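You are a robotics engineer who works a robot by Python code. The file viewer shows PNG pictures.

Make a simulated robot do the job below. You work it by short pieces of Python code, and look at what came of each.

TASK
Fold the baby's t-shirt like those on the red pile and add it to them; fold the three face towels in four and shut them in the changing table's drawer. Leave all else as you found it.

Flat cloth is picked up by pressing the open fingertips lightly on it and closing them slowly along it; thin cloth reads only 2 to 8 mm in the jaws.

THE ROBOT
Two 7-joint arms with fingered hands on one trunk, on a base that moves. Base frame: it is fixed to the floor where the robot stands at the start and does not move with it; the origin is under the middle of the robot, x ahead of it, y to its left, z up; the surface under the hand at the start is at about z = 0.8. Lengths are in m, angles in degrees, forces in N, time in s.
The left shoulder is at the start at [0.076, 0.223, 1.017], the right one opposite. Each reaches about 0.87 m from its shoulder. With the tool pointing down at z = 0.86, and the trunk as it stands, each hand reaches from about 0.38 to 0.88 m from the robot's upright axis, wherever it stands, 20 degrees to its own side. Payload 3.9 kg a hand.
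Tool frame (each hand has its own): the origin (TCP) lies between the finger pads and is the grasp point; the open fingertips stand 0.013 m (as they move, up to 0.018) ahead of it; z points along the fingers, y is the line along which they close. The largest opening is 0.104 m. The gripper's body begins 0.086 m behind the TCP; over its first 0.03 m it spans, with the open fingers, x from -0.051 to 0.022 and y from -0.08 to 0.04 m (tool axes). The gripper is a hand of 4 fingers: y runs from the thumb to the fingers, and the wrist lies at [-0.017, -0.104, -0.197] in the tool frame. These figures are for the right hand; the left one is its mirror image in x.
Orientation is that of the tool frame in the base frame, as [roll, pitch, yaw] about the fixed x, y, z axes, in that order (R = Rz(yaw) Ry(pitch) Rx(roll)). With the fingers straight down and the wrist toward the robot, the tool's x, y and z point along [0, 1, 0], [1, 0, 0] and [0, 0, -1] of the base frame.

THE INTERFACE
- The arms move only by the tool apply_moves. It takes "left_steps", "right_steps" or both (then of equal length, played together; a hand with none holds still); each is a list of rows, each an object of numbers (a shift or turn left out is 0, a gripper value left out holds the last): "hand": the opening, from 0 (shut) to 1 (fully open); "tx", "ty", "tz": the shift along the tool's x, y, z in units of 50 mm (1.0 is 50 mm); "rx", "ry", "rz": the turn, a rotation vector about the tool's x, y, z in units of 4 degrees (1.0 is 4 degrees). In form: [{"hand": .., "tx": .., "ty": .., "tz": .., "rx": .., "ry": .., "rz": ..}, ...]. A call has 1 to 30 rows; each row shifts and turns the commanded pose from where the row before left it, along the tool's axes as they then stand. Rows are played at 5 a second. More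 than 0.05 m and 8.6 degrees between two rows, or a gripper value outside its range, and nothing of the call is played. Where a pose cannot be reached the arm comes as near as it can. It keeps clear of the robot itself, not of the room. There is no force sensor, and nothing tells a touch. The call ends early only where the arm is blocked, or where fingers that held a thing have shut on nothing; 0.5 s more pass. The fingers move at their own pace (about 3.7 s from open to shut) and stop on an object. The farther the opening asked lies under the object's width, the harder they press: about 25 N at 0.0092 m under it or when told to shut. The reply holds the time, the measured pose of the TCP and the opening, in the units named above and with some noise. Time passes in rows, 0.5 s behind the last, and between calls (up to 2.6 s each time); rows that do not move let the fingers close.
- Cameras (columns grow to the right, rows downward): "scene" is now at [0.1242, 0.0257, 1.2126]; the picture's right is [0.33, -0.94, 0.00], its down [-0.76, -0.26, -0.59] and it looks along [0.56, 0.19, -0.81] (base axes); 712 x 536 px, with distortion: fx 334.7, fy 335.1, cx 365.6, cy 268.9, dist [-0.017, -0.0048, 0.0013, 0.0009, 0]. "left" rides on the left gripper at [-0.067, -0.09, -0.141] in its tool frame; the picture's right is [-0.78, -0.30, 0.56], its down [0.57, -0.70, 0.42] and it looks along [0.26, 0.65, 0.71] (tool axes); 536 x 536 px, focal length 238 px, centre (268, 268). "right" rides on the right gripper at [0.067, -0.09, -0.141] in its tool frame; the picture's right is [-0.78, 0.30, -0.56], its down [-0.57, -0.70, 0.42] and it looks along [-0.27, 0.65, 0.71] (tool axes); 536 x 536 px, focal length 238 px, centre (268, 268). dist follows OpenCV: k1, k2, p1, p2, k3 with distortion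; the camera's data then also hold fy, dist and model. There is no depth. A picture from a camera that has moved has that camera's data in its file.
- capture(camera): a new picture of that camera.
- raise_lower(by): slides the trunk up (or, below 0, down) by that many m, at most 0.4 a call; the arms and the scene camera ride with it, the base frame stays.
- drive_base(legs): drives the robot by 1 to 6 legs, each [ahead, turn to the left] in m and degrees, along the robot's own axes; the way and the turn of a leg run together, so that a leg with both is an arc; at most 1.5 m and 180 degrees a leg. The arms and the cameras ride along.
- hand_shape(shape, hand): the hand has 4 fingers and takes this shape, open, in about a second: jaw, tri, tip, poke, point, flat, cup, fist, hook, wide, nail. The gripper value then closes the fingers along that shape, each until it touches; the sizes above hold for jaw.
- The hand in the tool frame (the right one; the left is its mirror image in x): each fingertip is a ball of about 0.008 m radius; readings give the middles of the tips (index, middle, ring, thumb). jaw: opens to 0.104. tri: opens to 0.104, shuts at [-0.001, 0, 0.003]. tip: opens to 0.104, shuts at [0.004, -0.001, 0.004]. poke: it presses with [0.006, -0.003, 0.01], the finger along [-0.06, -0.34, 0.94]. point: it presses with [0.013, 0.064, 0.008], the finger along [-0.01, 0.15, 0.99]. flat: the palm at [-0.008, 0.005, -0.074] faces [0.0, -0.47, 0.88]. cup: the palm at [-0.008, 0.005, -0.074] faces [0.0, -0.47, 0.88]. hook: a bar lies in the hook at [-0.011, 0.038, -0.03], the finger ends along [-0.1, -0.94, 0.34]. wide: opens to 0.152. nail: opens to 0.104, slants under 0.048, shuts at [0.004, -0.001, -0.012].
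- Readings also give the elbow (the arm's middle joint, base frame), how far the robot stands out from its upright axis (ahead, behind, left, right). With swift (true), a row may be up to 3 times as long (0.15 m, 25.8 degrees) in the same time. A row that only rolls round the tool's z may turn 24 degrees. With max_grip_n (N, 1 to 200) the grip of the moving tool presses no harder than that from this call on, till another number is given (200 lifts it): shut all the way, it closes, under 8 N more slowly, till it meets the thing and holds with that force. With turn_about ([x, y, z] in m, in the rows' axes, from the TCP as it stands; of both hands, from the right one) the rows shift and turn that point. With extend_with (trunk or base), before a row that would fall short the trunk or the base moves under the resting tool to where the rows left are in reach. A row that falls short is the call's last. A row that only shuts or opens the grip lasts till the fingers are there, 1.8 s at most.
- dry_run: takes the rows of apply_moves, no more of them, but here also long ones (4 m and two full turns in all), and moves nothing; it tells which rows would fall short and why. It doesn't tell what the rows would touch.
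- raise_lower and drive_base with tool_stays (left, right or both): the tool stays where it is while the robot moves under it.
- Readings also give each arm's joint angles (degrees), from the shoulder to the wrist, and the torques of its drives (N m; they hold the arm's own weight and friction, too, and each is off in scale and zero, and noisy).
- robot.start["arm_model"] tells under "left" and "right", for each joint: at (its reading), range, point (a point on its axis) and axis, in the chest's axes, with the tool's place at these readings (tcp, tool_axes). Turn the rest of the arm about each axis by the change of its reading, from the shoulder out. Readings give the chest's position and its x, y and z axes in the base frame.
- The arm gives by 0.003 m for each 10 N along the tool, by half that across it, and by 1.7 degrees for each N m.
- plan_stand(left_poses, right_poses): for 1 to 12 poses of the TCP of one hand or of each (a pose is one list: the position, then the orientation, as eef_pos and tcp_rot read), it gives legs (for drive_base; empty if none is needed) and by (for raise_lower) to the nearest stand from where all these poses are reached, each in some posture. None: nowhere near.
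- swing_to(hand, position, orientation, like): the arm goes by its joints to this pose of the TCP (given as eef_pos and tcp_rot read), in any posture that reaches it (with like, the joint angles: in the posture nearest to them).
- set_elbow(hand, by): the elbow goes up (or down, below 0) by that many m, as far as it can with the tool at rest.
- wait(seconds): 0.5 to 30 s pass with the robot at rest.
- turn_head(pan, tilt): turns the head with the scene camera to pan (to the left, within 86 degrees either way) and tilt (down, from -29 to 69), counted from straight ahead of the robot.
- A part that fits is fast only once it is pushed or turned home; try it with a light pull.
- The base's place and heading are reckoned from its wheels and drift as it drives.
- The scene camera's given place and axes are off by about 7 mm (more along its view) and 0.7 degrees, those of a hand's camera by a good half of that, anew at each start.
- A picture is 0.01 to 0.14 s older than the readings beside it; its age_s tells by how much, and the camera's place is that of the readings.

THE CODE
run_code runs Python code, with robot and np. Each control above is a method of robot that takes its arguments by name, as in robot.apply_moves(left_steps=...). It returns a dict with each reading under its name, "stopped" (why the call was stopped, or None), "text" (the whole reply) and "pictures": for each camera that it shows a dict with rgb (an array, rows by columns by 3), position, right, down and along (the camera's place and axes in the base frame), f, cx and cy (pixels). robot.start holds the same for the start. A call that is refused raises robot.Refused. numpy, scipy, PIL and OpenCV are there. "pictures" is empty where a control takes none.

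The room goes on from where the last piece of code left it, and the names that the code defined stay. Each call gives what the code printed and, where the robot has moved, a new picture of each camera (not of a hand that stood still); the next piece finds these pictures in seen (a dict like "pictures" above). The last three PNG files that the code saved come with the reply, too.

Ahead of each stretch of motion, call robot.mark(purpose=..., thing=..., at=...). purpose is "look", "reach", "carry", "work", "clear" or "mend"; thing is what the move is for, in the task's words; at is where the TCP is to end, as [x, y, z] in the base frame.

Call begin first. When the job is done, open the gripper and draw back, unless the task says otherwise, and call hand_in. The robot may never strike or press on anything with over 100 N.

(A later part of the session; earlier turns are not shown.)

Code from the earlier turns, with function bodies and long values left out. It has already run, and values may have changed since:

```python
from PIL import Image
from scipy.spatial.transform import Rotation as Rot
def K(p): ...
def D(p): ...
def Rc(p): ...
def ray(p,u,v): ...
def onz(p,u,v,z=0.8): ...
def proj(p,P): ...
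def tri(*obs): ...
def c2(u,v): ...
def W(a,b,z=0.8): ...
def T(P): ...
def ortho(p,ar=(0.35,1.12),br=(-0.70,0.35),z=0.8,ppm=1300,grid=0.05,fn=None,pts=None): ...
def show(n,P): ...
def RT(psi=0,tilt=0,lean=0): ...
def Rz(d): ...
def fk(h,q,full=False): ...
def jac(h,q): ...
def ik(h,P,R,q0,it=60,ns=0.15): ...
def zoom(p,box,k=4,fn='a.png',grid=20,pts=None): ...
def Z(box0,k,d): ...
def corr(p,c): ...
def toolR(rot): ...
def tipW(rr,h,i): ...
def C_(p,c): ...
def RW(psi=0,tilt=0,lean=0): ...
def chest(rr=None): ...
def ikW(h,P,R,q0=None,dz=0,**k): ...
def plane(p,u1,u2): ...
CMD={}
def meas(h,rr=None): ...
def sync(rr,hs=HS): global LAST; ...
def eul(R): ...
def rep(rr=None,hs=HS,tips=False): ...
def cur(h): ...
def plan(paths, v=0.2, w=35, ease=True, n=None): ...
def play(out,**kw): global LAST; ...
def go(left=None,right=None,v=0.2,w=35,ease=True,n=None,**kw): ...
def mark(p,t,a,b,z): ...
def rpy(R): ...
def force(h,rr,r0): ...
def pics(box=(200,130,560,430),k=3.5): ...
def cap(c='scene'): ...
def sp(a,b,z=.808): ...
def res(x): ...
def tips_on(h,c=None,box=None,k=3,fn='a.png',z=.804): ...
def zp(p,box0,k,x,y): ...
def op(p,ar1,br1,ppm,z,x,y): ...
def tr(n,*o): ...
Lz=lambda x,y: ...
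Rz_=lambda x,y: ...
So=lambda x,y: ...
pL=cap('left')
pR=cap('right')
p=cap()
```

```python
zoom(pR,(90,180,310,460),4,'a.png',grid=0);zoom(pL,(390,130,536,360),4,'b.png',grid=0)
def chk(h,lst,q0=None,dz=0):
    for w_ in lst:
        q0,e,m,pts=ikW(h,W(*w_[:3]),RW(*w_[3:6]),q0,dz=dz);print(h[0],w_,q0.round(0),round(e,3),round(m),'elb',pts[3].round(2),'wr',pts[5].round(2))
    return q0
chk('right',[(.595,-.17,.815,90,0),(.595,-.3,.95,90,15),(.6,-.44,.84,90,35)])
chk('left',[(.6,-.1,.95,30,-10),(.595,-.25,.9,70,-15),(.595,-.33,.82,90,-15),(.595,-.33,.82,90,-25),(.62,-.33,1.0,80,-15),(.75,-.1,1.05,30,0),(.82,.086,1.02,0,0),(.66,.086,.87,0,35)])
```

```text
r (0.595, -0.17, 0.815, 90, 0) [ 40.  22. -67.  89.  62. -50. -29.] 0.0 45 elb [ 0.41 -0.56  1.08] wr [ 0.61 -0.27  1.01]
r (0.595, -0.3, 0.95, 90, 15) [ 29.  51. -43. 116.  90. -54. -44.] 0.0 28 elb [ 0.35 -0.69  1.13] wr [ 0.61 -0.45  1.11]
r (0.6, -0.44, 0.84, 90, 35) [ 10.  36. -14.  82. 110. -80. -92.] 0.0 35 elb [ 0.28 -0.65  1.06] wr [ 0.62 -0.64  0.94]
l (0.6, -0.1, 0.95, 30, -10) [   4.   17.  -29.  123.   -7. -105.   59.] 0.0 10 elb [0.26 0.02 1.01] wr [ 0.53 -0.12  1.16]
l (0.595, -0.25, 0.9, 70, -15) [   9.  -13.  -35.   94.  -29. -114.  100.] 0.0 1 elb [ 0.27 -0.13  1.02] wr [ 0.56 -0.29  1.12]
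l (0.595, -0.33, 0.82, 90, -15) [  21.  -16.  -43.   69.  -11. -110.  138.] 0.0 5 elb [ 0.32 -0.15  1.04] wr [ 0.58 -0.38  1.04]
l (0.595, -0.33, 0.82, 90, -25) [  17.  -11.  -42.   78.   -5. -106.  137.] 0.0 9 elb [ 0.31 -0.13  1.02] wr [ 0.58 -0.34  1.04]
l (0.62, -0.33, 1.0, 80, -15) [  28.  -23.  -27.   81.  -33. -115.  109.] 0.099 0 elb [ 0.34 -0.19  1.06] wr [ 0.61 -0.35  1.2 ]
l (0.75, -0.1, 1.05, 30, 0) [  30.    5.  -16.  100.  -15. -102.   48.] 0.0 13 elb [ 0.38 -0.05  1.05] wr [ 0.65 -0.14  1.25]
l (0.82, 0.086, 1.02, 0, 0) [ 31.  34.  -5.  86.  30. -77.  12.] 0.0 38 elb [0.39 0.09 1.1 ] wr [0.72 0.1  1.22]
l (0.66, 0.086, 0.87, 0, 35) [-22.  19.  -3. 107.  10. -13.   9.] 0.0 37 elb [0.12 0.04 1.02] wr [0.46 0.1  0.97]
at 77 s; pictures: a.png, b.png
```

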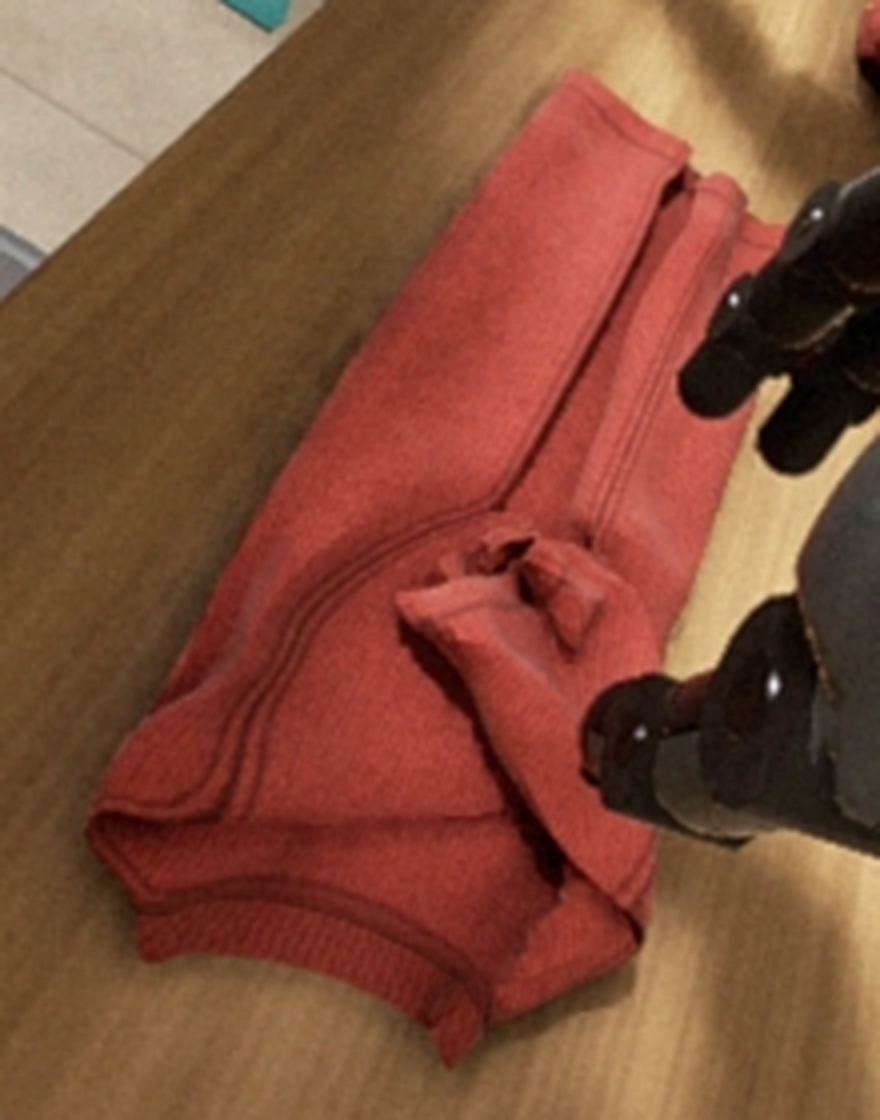

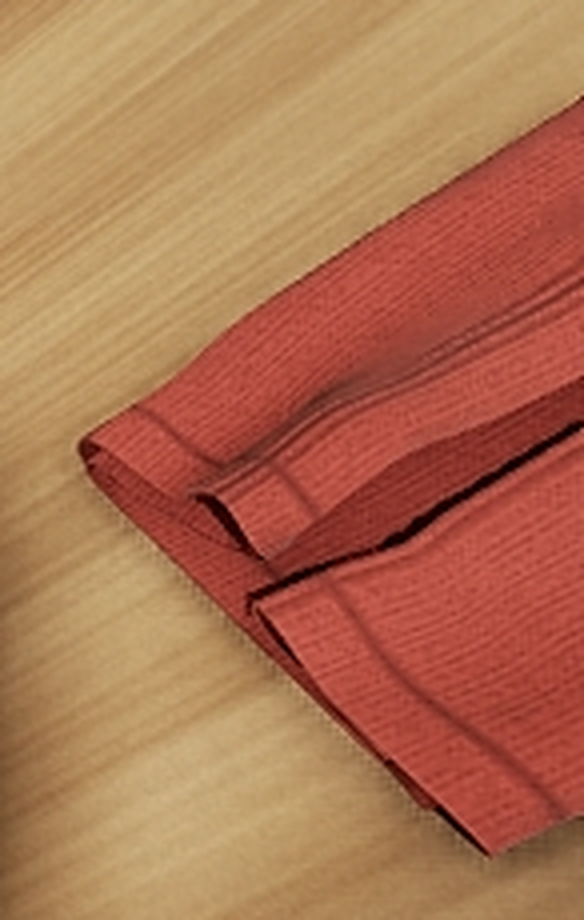

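```python
def dry(h,wps,v=0.25,w=42):
    P,R=CMD[h];rows=[]
    for x in wps:
        P2=W(*x[:3]);R2=RW(*x[3:6]);d=R.T@(P2-P);rv=np.degrees(Rot.from_matrix(R.T@R2).as_rotvec())
        rows.append(dict(tx=float(d[0]/.05),ty=float(d[1]/.05),tz=float(d[2]/.05),rx=float(rv[0]/4),ry=float(rv[1]/4),rz=float(rv[2]/4)));P,R=P2,R2
    o=robot.dry_run(**{h+'_steps':rows});print(o['text'][:900]);return o
for b in(-.32,-.24):
  for t in (-15,-30):
    print(b,t)
    dry('left',[(.6,-.12,.92,40,t,0),(.595,b,.87,88,t,0),(.595,b,.82,88,t,0),(.61,b+.02,.9,80,t,0),(.7,b+.1,1.02,45,t,0),(.82,.086,1.04,0,0,0),(.66,.086,.87,0,35,0)])
```

```text
-0.32 -15
left hand would fall short: row 2, 3, 4 (row 2: the arm would meet the other arm; short by 0.027 m and 6.0 degrees; another posture of the arm reaches the last pose; with extend_with the robot looks for a place from which the rows are in reach)
left fingertips at the last pose, as now bent (base frame): [[0.638, 0.284, 0.891], [0.631, 0.304, 0.891], [0.623, 0.324, 0.893], [0.572, 0.273, 0.846]]
-0.32 -30
every row is in reach
left fingertips at the last pose, as now bent (base frame): [[0.637, 0.284, 0.891], [0.631, 0.304, 0.891], [0.623, 0.324, 0.893], [0.572, 0.274, 0.846]]
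-0.24 -15
every row is in reach
left fingertips at the last pose, as now bent (base frame): [[0.637, 0.284, 0.891], [0.631, 0.304, 0.891], [0.623, 0.324, 0.893], [0.572, 0.273, 0.846]]
-0.24 -30
every row is in reach
left fingertips at the last pose, as now bent (base frame): [[0.637, 0.284, 0.891], [0.631, 0.304, 0.891], [0.623, 0.324, 0.893], [0.572, 0.274, 0.846]]
at 77 s; pictures: scene
```

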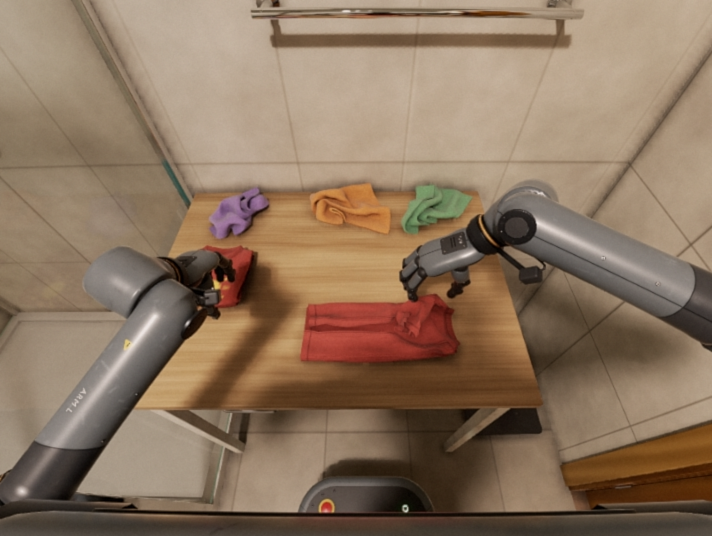

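```python
mark('reach',"baby's t-shirt",.596,-.162,.811)
r=go(right=[(.596,-.22,.90,90,0,0,.54),(.596,-.162,.85,90,0,0,.54),(.596,-.162,.825,90,0,0,.54)],v=.2)
r=go(right=[(.596,-.162,.8115)],v=.04);rep(hs=['right'],tips=True)
tips_on('right',fn='a.png')
r=go(right=[(.596,-.186,.8112,90,0,0,0)],n=12,ease=False);rep(hs=['right'],tips=True)
zoom(cap('left'),(336,130,536,360),4,'b.png',grid=0)
```

```text
r t79.8 [ 0.5951 -0.1626  0.8136] [90.2 -0.5 -0.1] err [-0.9 -0.6  2.1] w 0.0564 q [ 40  21 -67  88  61 -51 -28] tau [14.67, -0.53, 7.8, 5.01, -0.59, 0.1, 0.16] elb [ 0.41 -0.55  1.08]
   tips [[0.0104, 0.036, 0.0041], [-0.0104, 0.0348, 0.0035], [-0.0334, 0.0356, 0.0004], [-0.001, -0.036, 0.0023]]
r t82.7 [ 0.5946 -0.1872  0.8119] [90.2 -0.3 -0.1] err [-1.4 -1.2  0.7] w 0.0096 q [ 39  25 -66  91  63 -51 -30] tau [15.99, -0.04, 9.22, 4.91, -0.77, 0.06, 0.11] elb [ 0.41 -0.57  1.08]
   tips [[0.0079, 0.0134, 0.0041], [-0.0111, 0.0114, 0.0033], [-0.0298, 0.0072, 0.0004], [0.0016, -0.0036, -0.0007]]
at 83 s; pictures: scene, right, a.png, b.png
```

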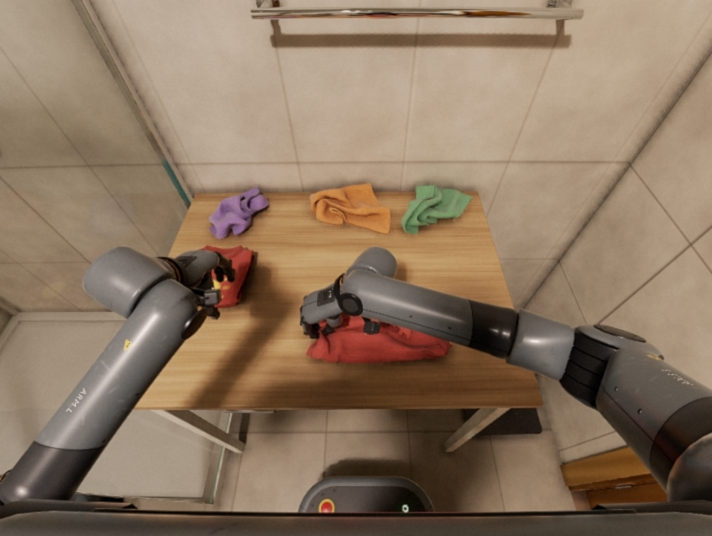

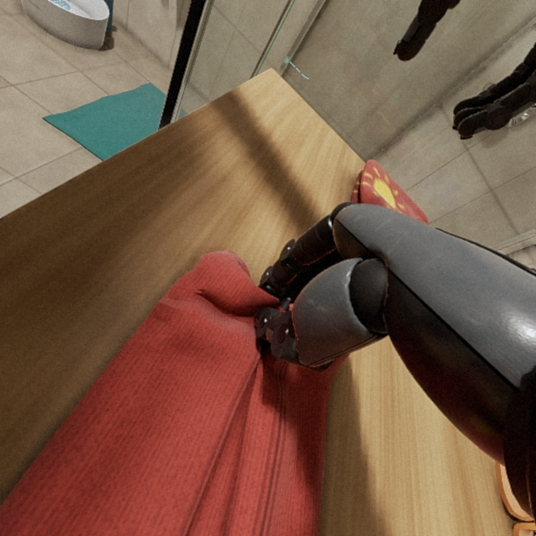

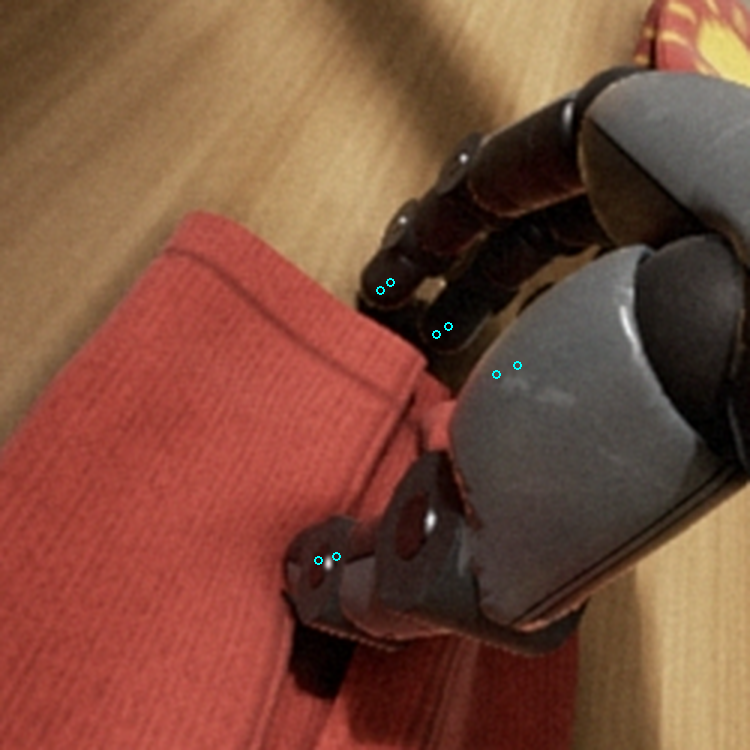

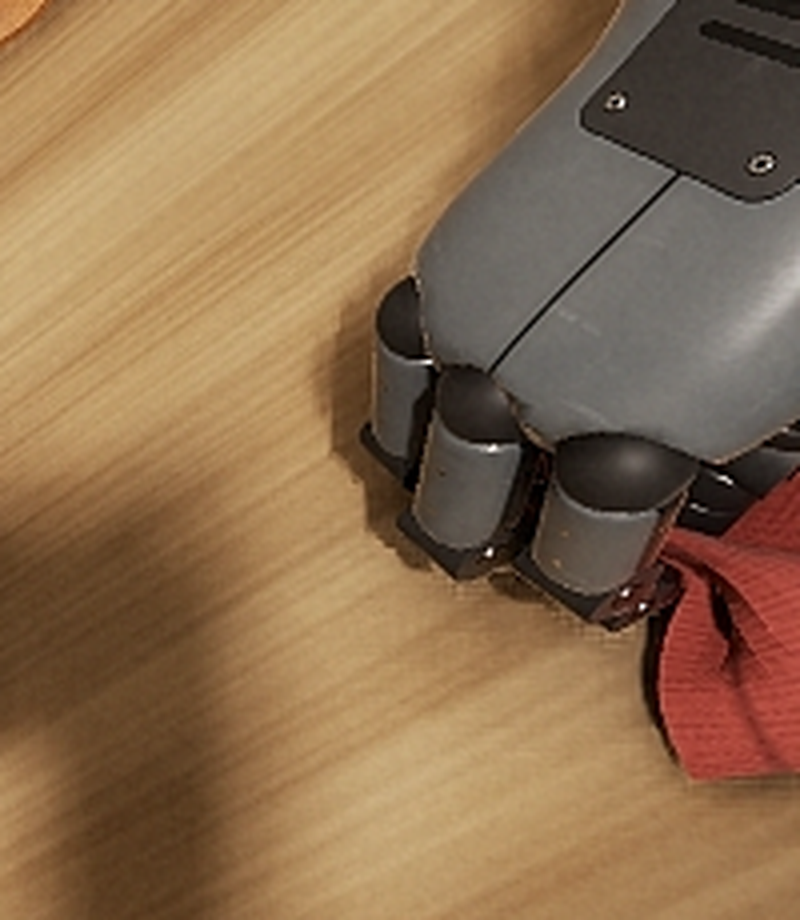

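```python
mark('work',"baby's t-shirt",.6,-.405,.86)
r=go(right=[(.596,-.2,.86,90,4),(.597,-.245,.905,90,12),(.598,-.31,.922,90,20),(.6,-.37,.90,90,29),(.601,-.405,.862,90,35)],v=.09);rep(hs=['right'],tips=True)
pL=cap('left');pR=cap('right');p=cap()
ortho(p,ar=(.45,.8),br=(-.58,-.15),z=.815,ppm=2200,grid=.02,fn='a.png')
zoom(pL,(376,0,536,200),4,'b.png',grid=0)
```

```text
r t86.9 [ 0.6007 -0.4065  0.863 ] [90.  34.3 -0.1] err [-0.3 -1.5  1. ] w 0.0057 q [ 14  46 -28  89 121 -67 -91] tau [13.48, 5.63, 10.57, 5.73, 0.88, -0.06, 0.22] elb [ 0.3  -0.69  1.09]
   tips [[0.0083, 0.0142, 0.0057], [-0.0112, 0.0101, 0.0031], [-0.0298, 0.005, 0.0002], [0.0001, -0.0025, 0.0003]]
at 89 s; pictures: scene, right, a.png, b.png
```

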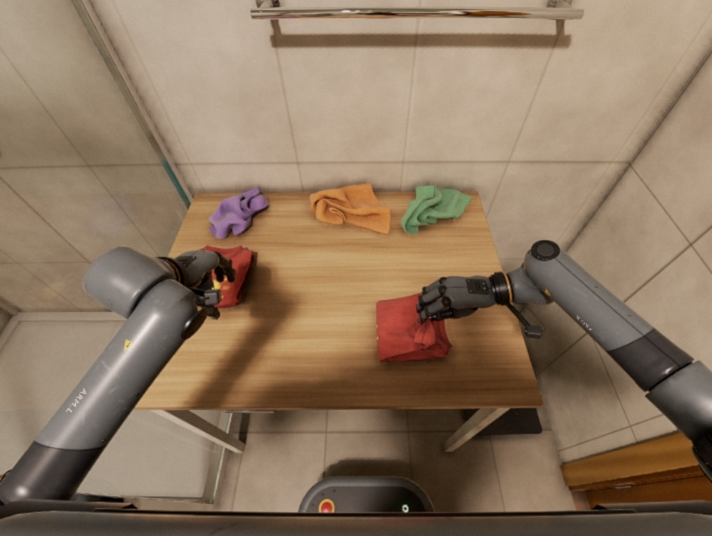

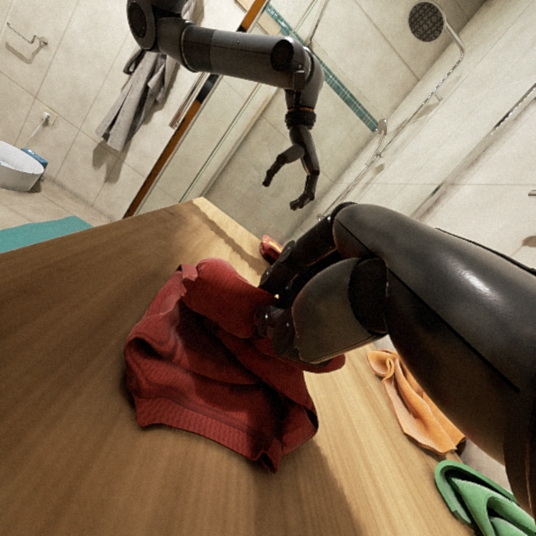

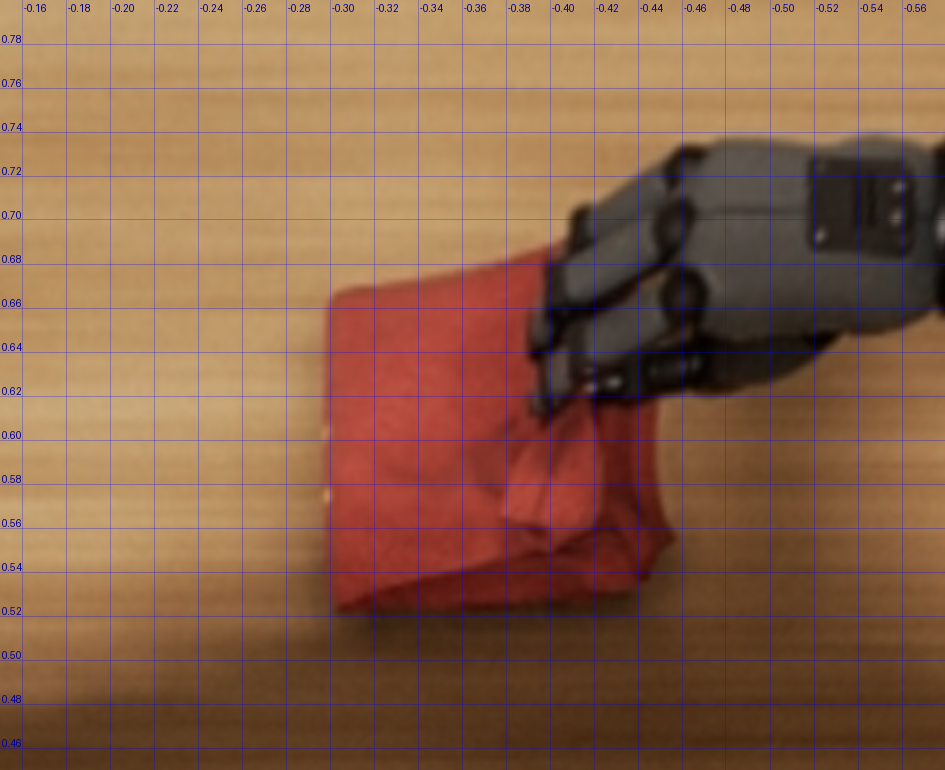

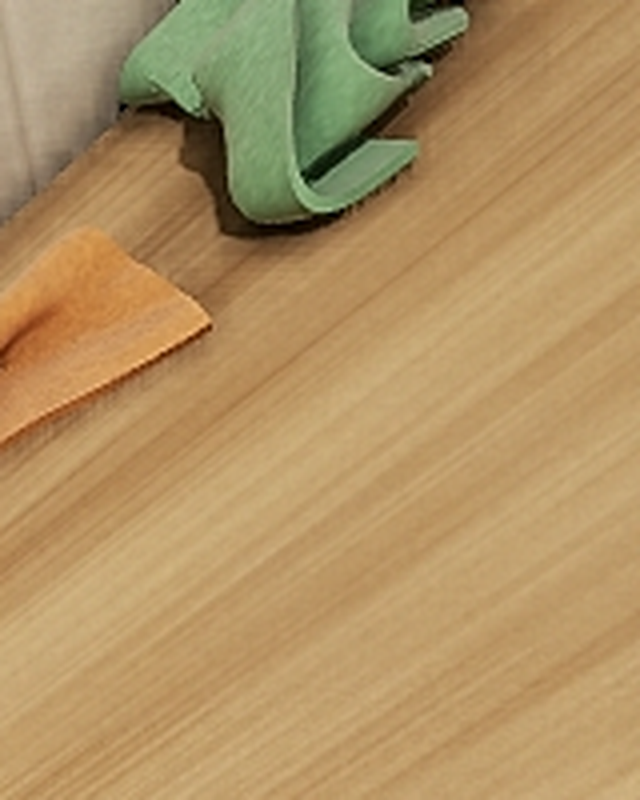

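```python
mark('work',"baby's t-shirt",.598,-.386,.843)
r=go(right=[(.599,-.392,.853,90,37),(.598,-.386,.843,90,38)],v=.04)
mark('clear',"baby's t-shirt",.6,-.52,.93)
r=go(right=[(.598,-.392,.853,90,38,0,.3)],n=6,ease=False)
r=go(right=[(.598,-.43,.872,90,36,0,.36),(.6,-.49,.91,80,25,0,.45),(.6,-.56,.95,50,10,0,.5)],v=.12);rep(hs=['right'])
pR=cap('right');p=cap()
ortho(p,ar=(.45,.8),br=(-.58,-.15),z=.82,ppm=2200,grid=.02,fn='a.png')
zoom(pR,(0,150,300,450),3.2,'b.png',grid=0)
```

```text
r t95.6 [ 0.6    -0.5608  0.9516] [50.3  9.8 -0.1] err [-0.  -0.8  1.6] w 0.051 q [ -2  92 -22 124 102 -26 -34] tau [9.69, 8.02, 12.58, 1.78, -0.77, 0.53, 0.19] elb [ 0.23 -0.78  1.28]
at 96 s; pictures: scene, right, a.png, b.png
```

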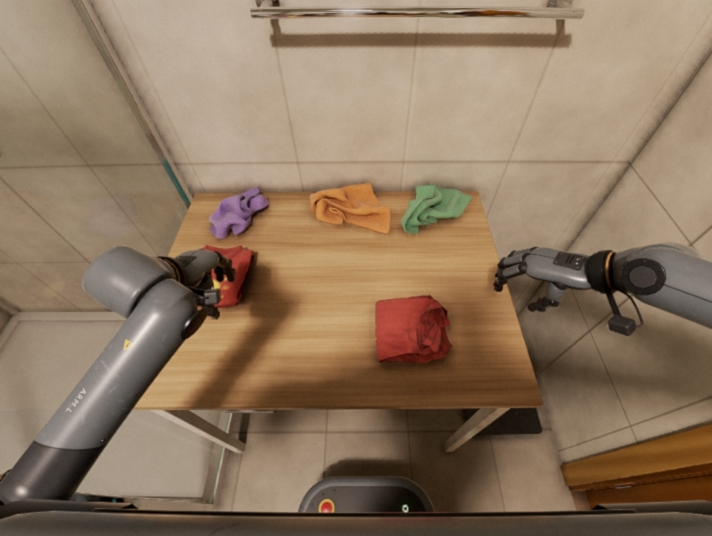

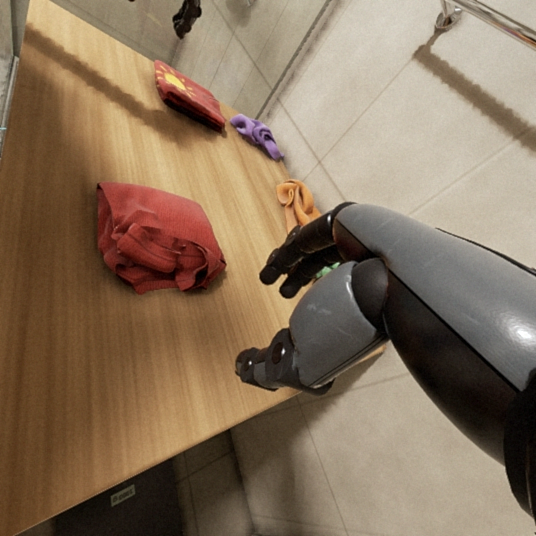

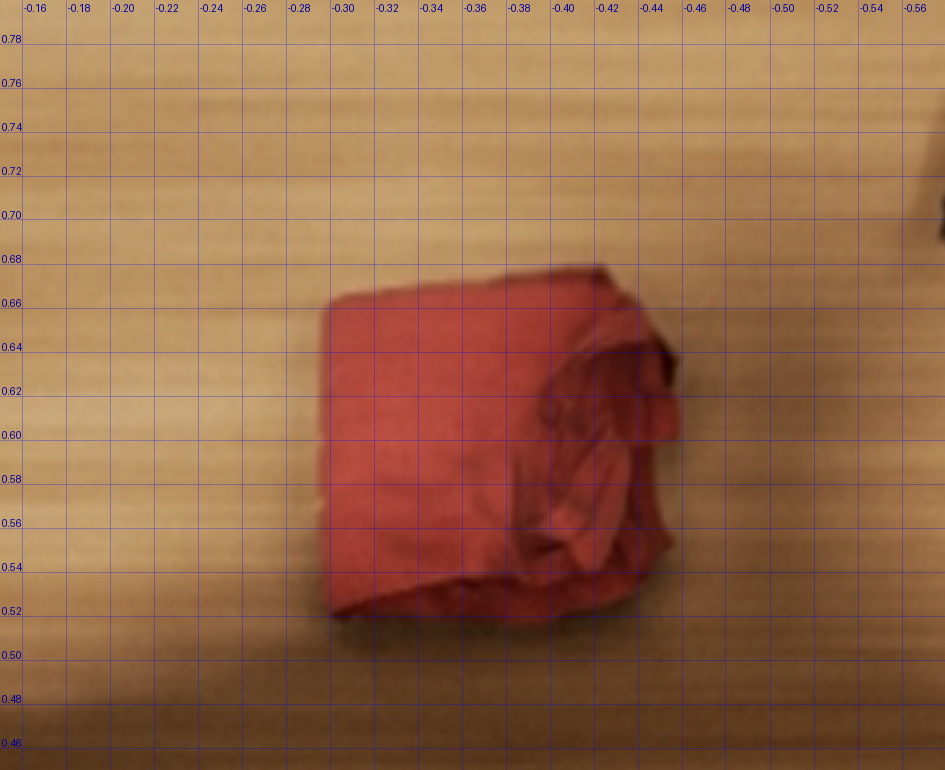

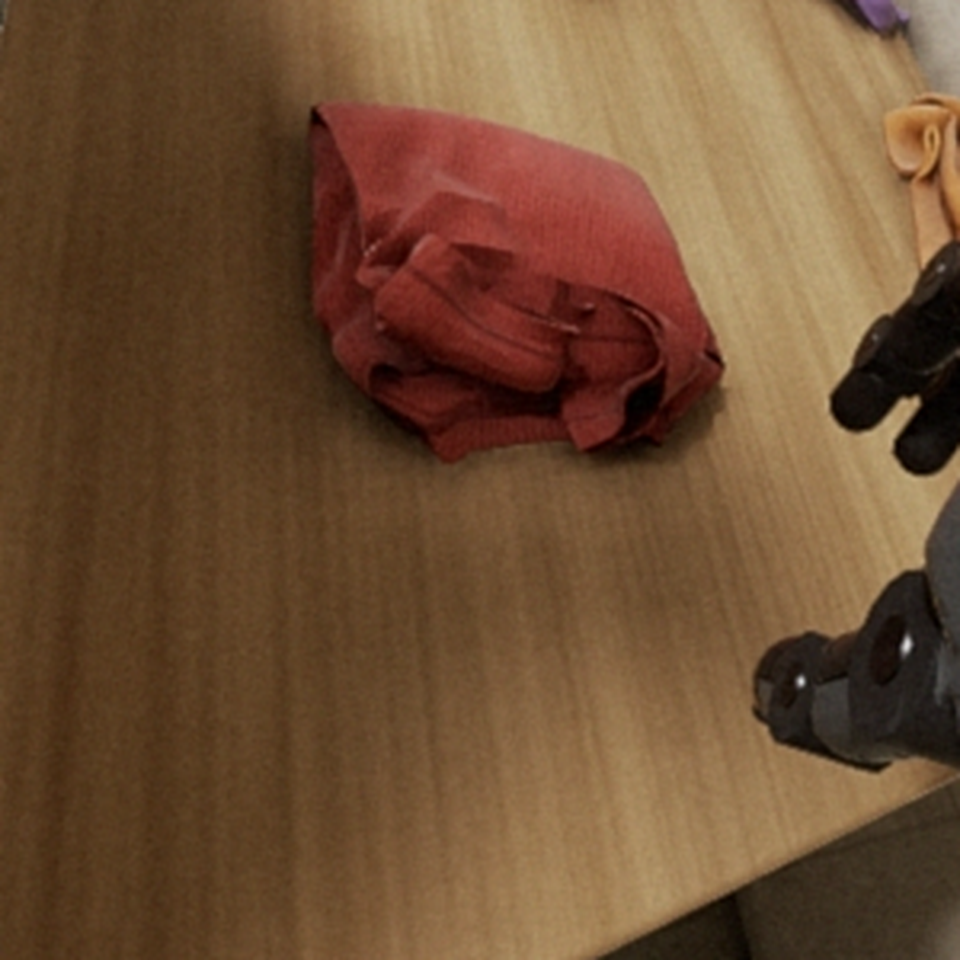

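```python
def avgcap(c='scene',n=6):
    ps=[robot.capture(camera=c)['pictures'][c] for _ in range(n)]
    q=C_(ps[-1],c);q['rgb']=np.mean([x['rgb'] for x in ps],0).round().astype(np.uint8);return q
def enh(im,g=0.7): return Image.fromarray((255*(np.asarray(im)/255.)**g).astype(np.uint8))
p=avgcap();pR=avgcap('right')
enh(zoom(p,(365,280,465,375),10,None,grid=0)).save('a.png')
enh(zoom(pR,(85,170,235,305),7,None,grid=0)).save('b.png')
```

```text
at 96 s; pictures: a.png, b.png
```

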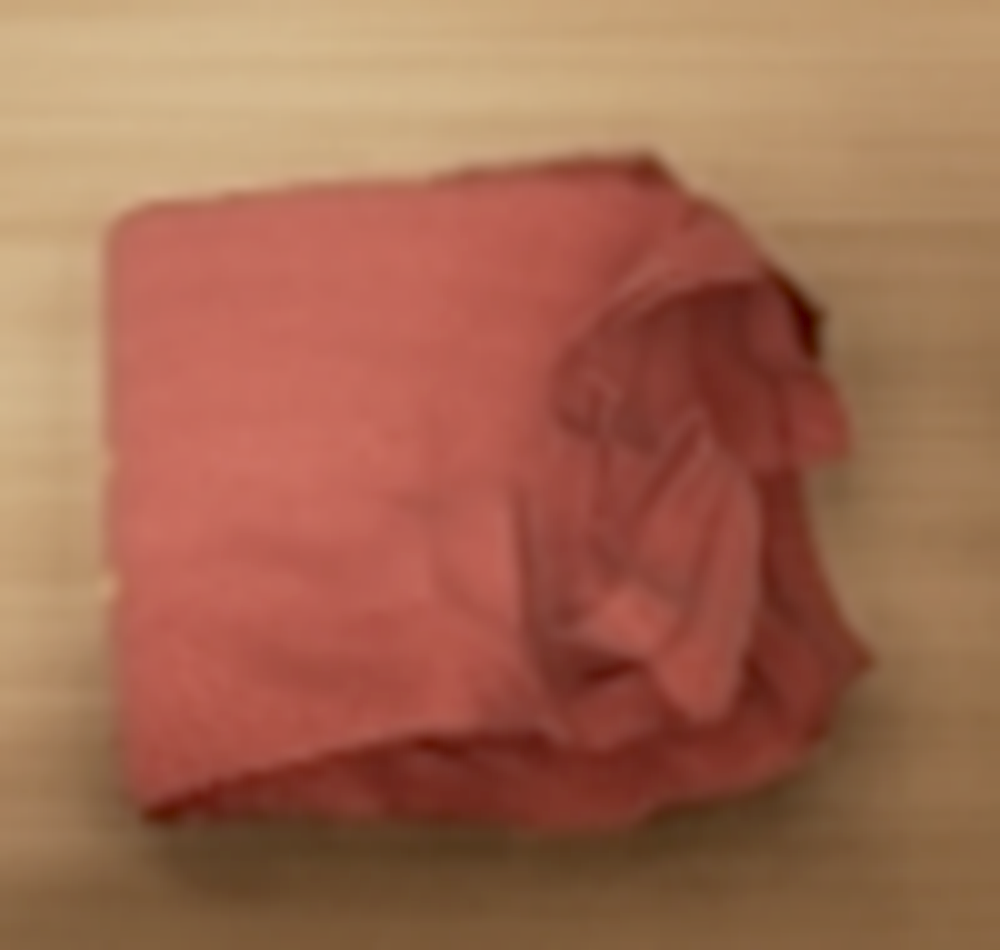

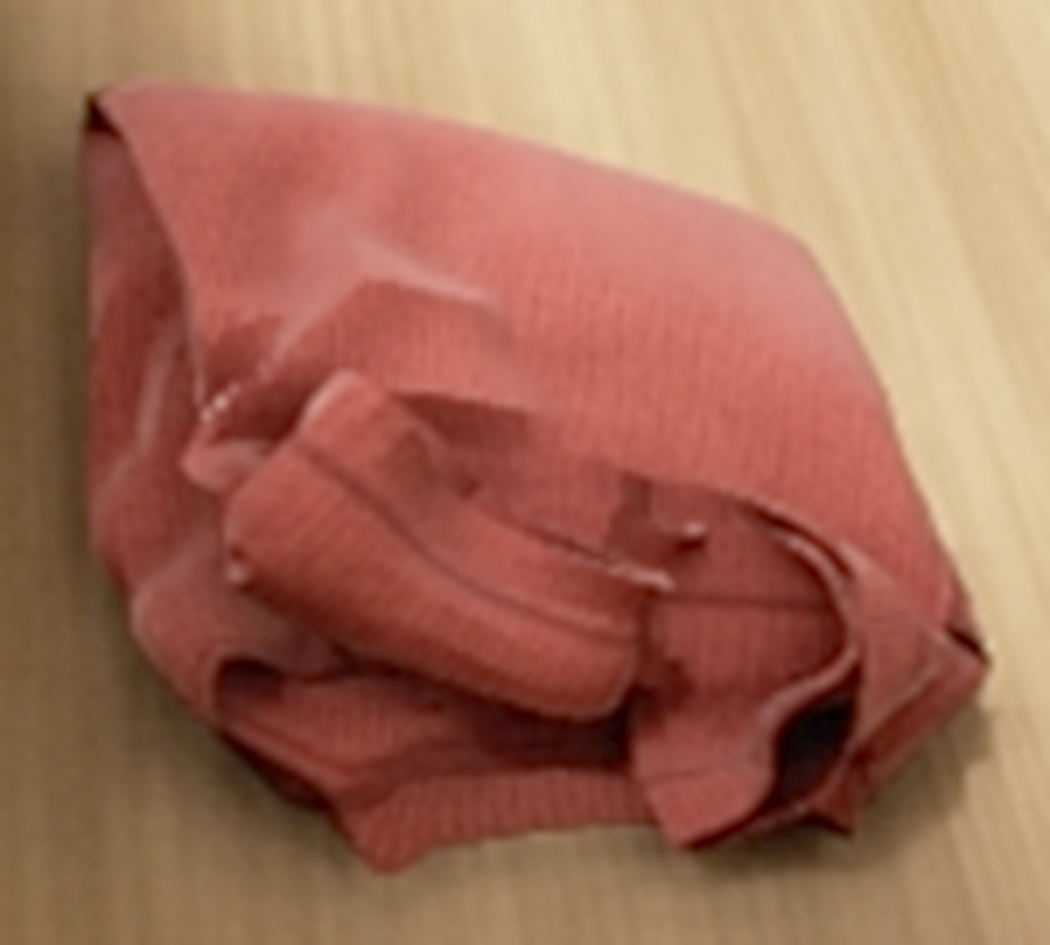

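```python
S_=lambda x,y:zp(p,(365,280),10,x,y);R_=lambda x,y:zp(pR,(85,170),7,x,y)
tr('hem corner',S_(625,593),R_(345,372))
tr('far flap corner',S_(845,457),R_(690,848))
tr('roll near end',S_(705,718),R_(228,525))
tr('roll far end',S_(700,410),R_(655,590))
tr('crease',S_(510,485),R_(520,415))
tr('crease2',S_(560,745),R_(190,460))
tr('fold near',S_(145,818),R_(90,100))
tr('neck near',S_(872,660),R_(380,872))
tr('far shoulder',S_(645,150),R_(988,660))
tr('arch',S_(550,375),R_(660,478))
```

```text
hem corner [ 0.5525 -0.3991  0.8516] [0.0014 0.0014]
far flap corner [ 0.6111 -0.462   0.8038] [0.0023 0.0023]
roll near end [ 0.537  -0.4165  0.8304] [0.0008 0.0008]
roll far end [ 0.6042 -0.4238  0.8331] [0.0008 0.0008]
crease [ 0.5887 -0.3818  0.8281] [0.0011 0.0011]
crease2 [ 0.5375 -0.3893  0.8127] [0.0002 0.0002]
fold near [ 0.5259 -0.3018  0.8081] [0.0015 0.0015]
neck near [ 0.5624 -0.4616  0.7985] [0. 0.]
far shoulder [ 0.6827 -0.4238  0.8166] [0.0009 0.0009]
arch [ 0.614  -0.3929  0.8286] [0.002 0.002]
at 96 s; pictures: none, as the robot has not moved
```

```python
mark('mend',"baby's t-shirt",.552,-.501,.84)
r=go(right=[(.56,-.44,.92,85,-12,0,.8),(.553,-.411,.88,90,-15,0,.8),(.553,-.411,.856,90,-15,0,.8)],v=.14)
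r=go(right=[(.552,-.446,.8525),(.551,-.476,.8455),(.55,-.499,.8395)],v=.05)
mark('clear',"baby's t-shirt",.6,-.58,.95)
r=go(right=[(.555,-.515,.88,88,-12,0),(.60,-.58,.95,50,0,0,.6)],v=.15);rep(hs=['right'])
p=avgcap();pR=avgcap('right')
enh(zoom(p,(365,280,465,375),9,None,grid=0)).save('a.png')
enh(zoom(pR,(60,130,250,305),5,None,grid=0)).save('b.png')
```

```text
r t102.9 [ 0.6    -0.581   0.9525] [50.1 -0.1 -0.1] err [ 0.  -1.   2.5] w 0.0579 q [ 10  94 -34 124  96 -33 -24] tau [10.33, 8.98, 12.57, 1.0, -0.81, 0.51, 0.1] elb [ 0.25 -0.78  1.3 ]
at 103 s; pictures: scene, right, a.png, b.png
```

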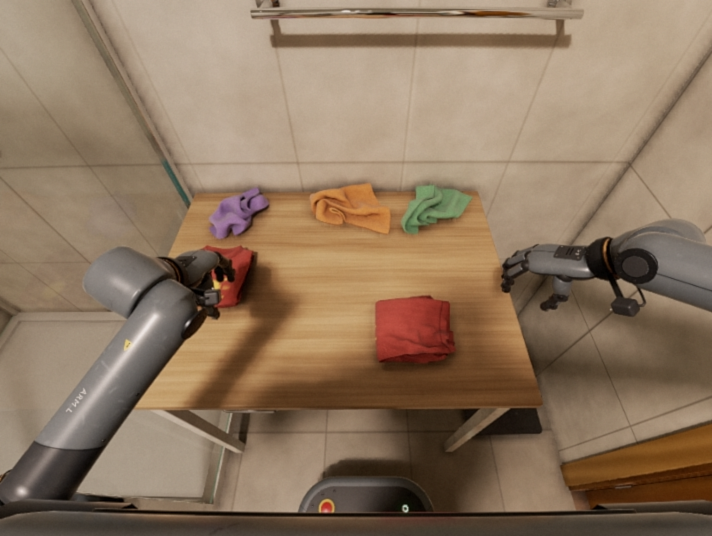

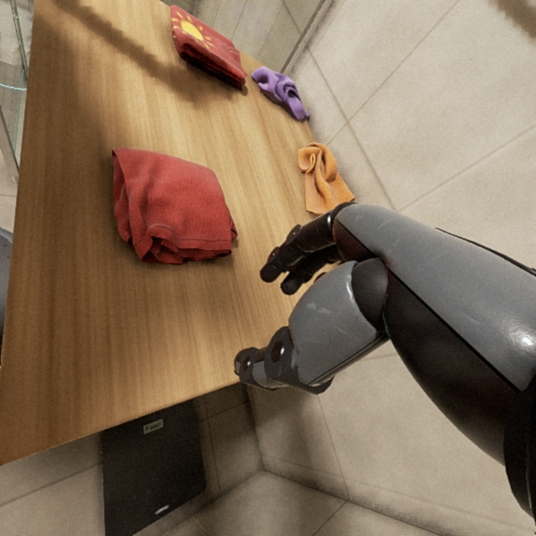

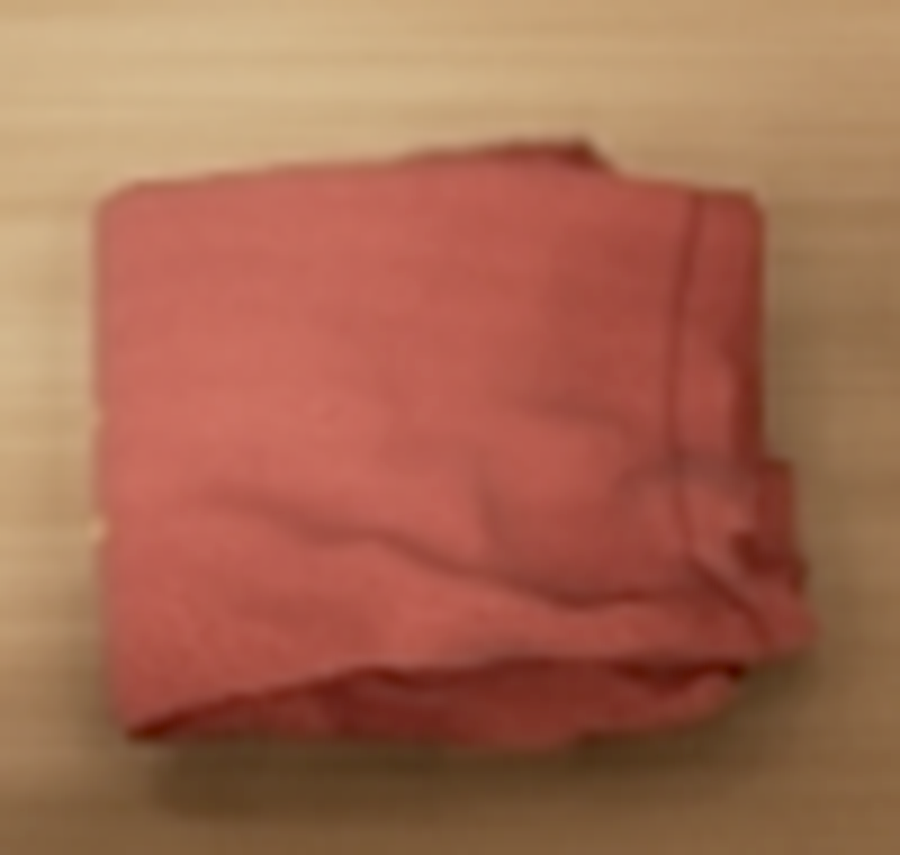

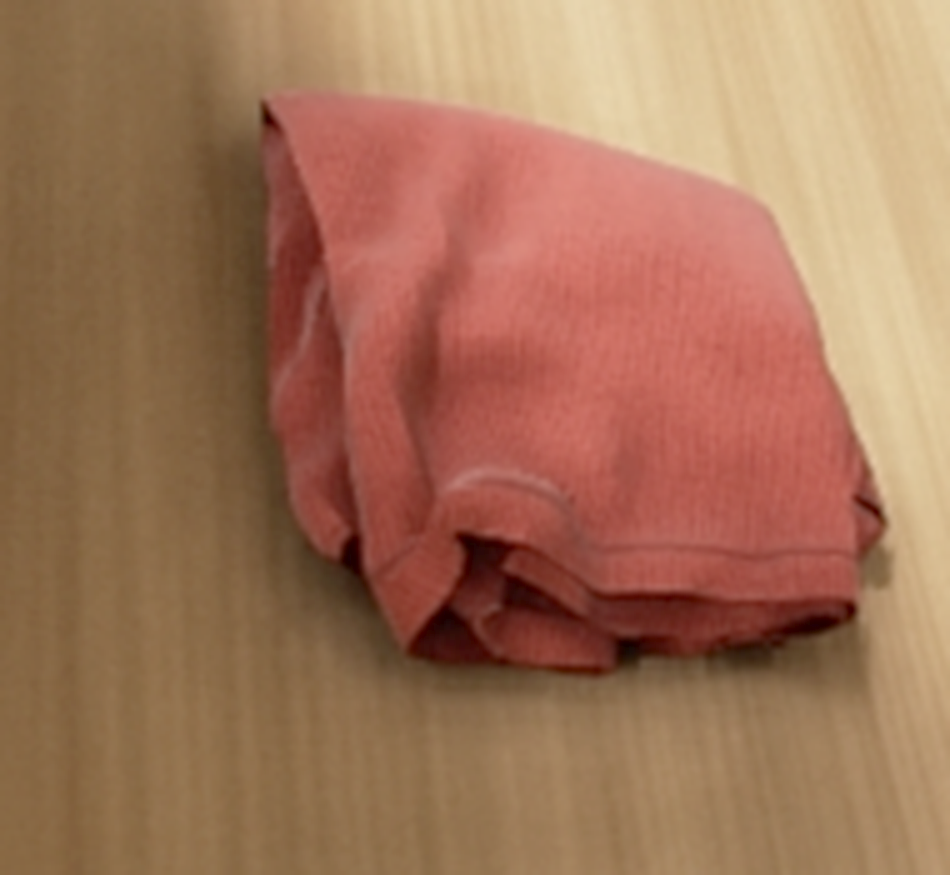

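```python
ortho(p,ar=(.48,.72),br=(-.52,-.25),z=.815,ppm=3000,grid=.02,fn='a.png')
for t in (-5,-10):
    dry('left',[(.6,-.12,.92,40,t-8,0),(.6,-.31,.87,88,t-8,0),(.6,-.3175,.8165,90,t,0),(.6,-.344,.8165,90,-17,0),(.605,-.35,.87,85,-25,0),(.63,-.33,.96,65,-25,0),(.7,-.2,1.02,35,-15,0),(.82,.086,1.04,0,0,0),(.66,.086,.87,0,35,0)])
```

```text
every row is in reach
left fingertips at the last pose, as now bent (base frame): [[0.637, 0.284, 0.891], [0.631, 0.304, 0.891], [0.623, 0.324, 0.893], [0.572, 0.273, 0.846]]
every row is in reach
left fingertips at the last pose, as now bent (base frame): [[0.638, 0.284, 0.891], [0.631, 0.304, 0.891], [0.623, 0.324, 0.893], [0.572, 0.273, 0.846]]
at 103 s; pictures: scene, a.png
```

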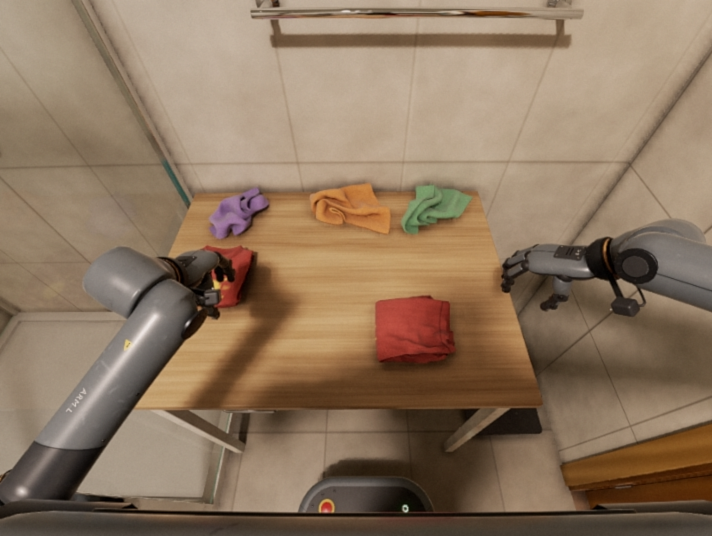

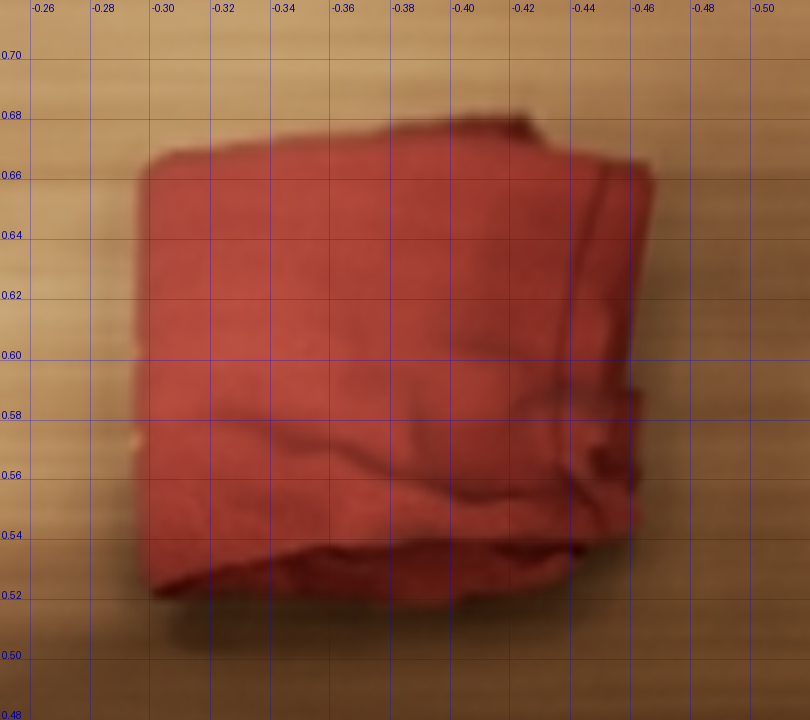

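```python
mark('reach',"baby's t-shirt",.598,-.314,.8165)
r=go(left=[(.6,-.13,.93,40,-12,0,.55),(.598,-.30,.875,88,-12,0,.5),(.598,-.314,.84,90,-7,0,.5)],v=.2,w=40)
r=go(left=[(.598,-.314,.8165,90,-6,0,.5)],v=.04);rep(hs=['left'],tips=True)
tips_on('left',fn='a.png',z=.801);zoom(cap('right'),(60,100,260,305),4,'b.png',grid=0)
```

```text
!! None ["left hand out of reach, approached as far as the arm can: row 10 (row 10: the arm would meet the robot's body; short by 0.01 m and 3.0 degrees)"]
l t106.5 [ 0.5982 -0.214   0.8919] [ 64.9 -10.7   0.1] err [  0.2 100.   75.4] w 0.0522 q [  11   -1  -40   99  -21 -114  100] tau [11.92, -4.56, 0.56, 7.46, -1.01, -0.19, 0.07] elb [ 0.28 -0.08  1.01]
   tips [[-0.0102, 0.0336, 0.0042], [0.0111, 0.034, 0.0044], [0.0317, 0.0335, 0.0013], [-0.0005, -0.0353, 0.0025]]
at 107 s; pictures: scene, right, left, a.png, b.png
```

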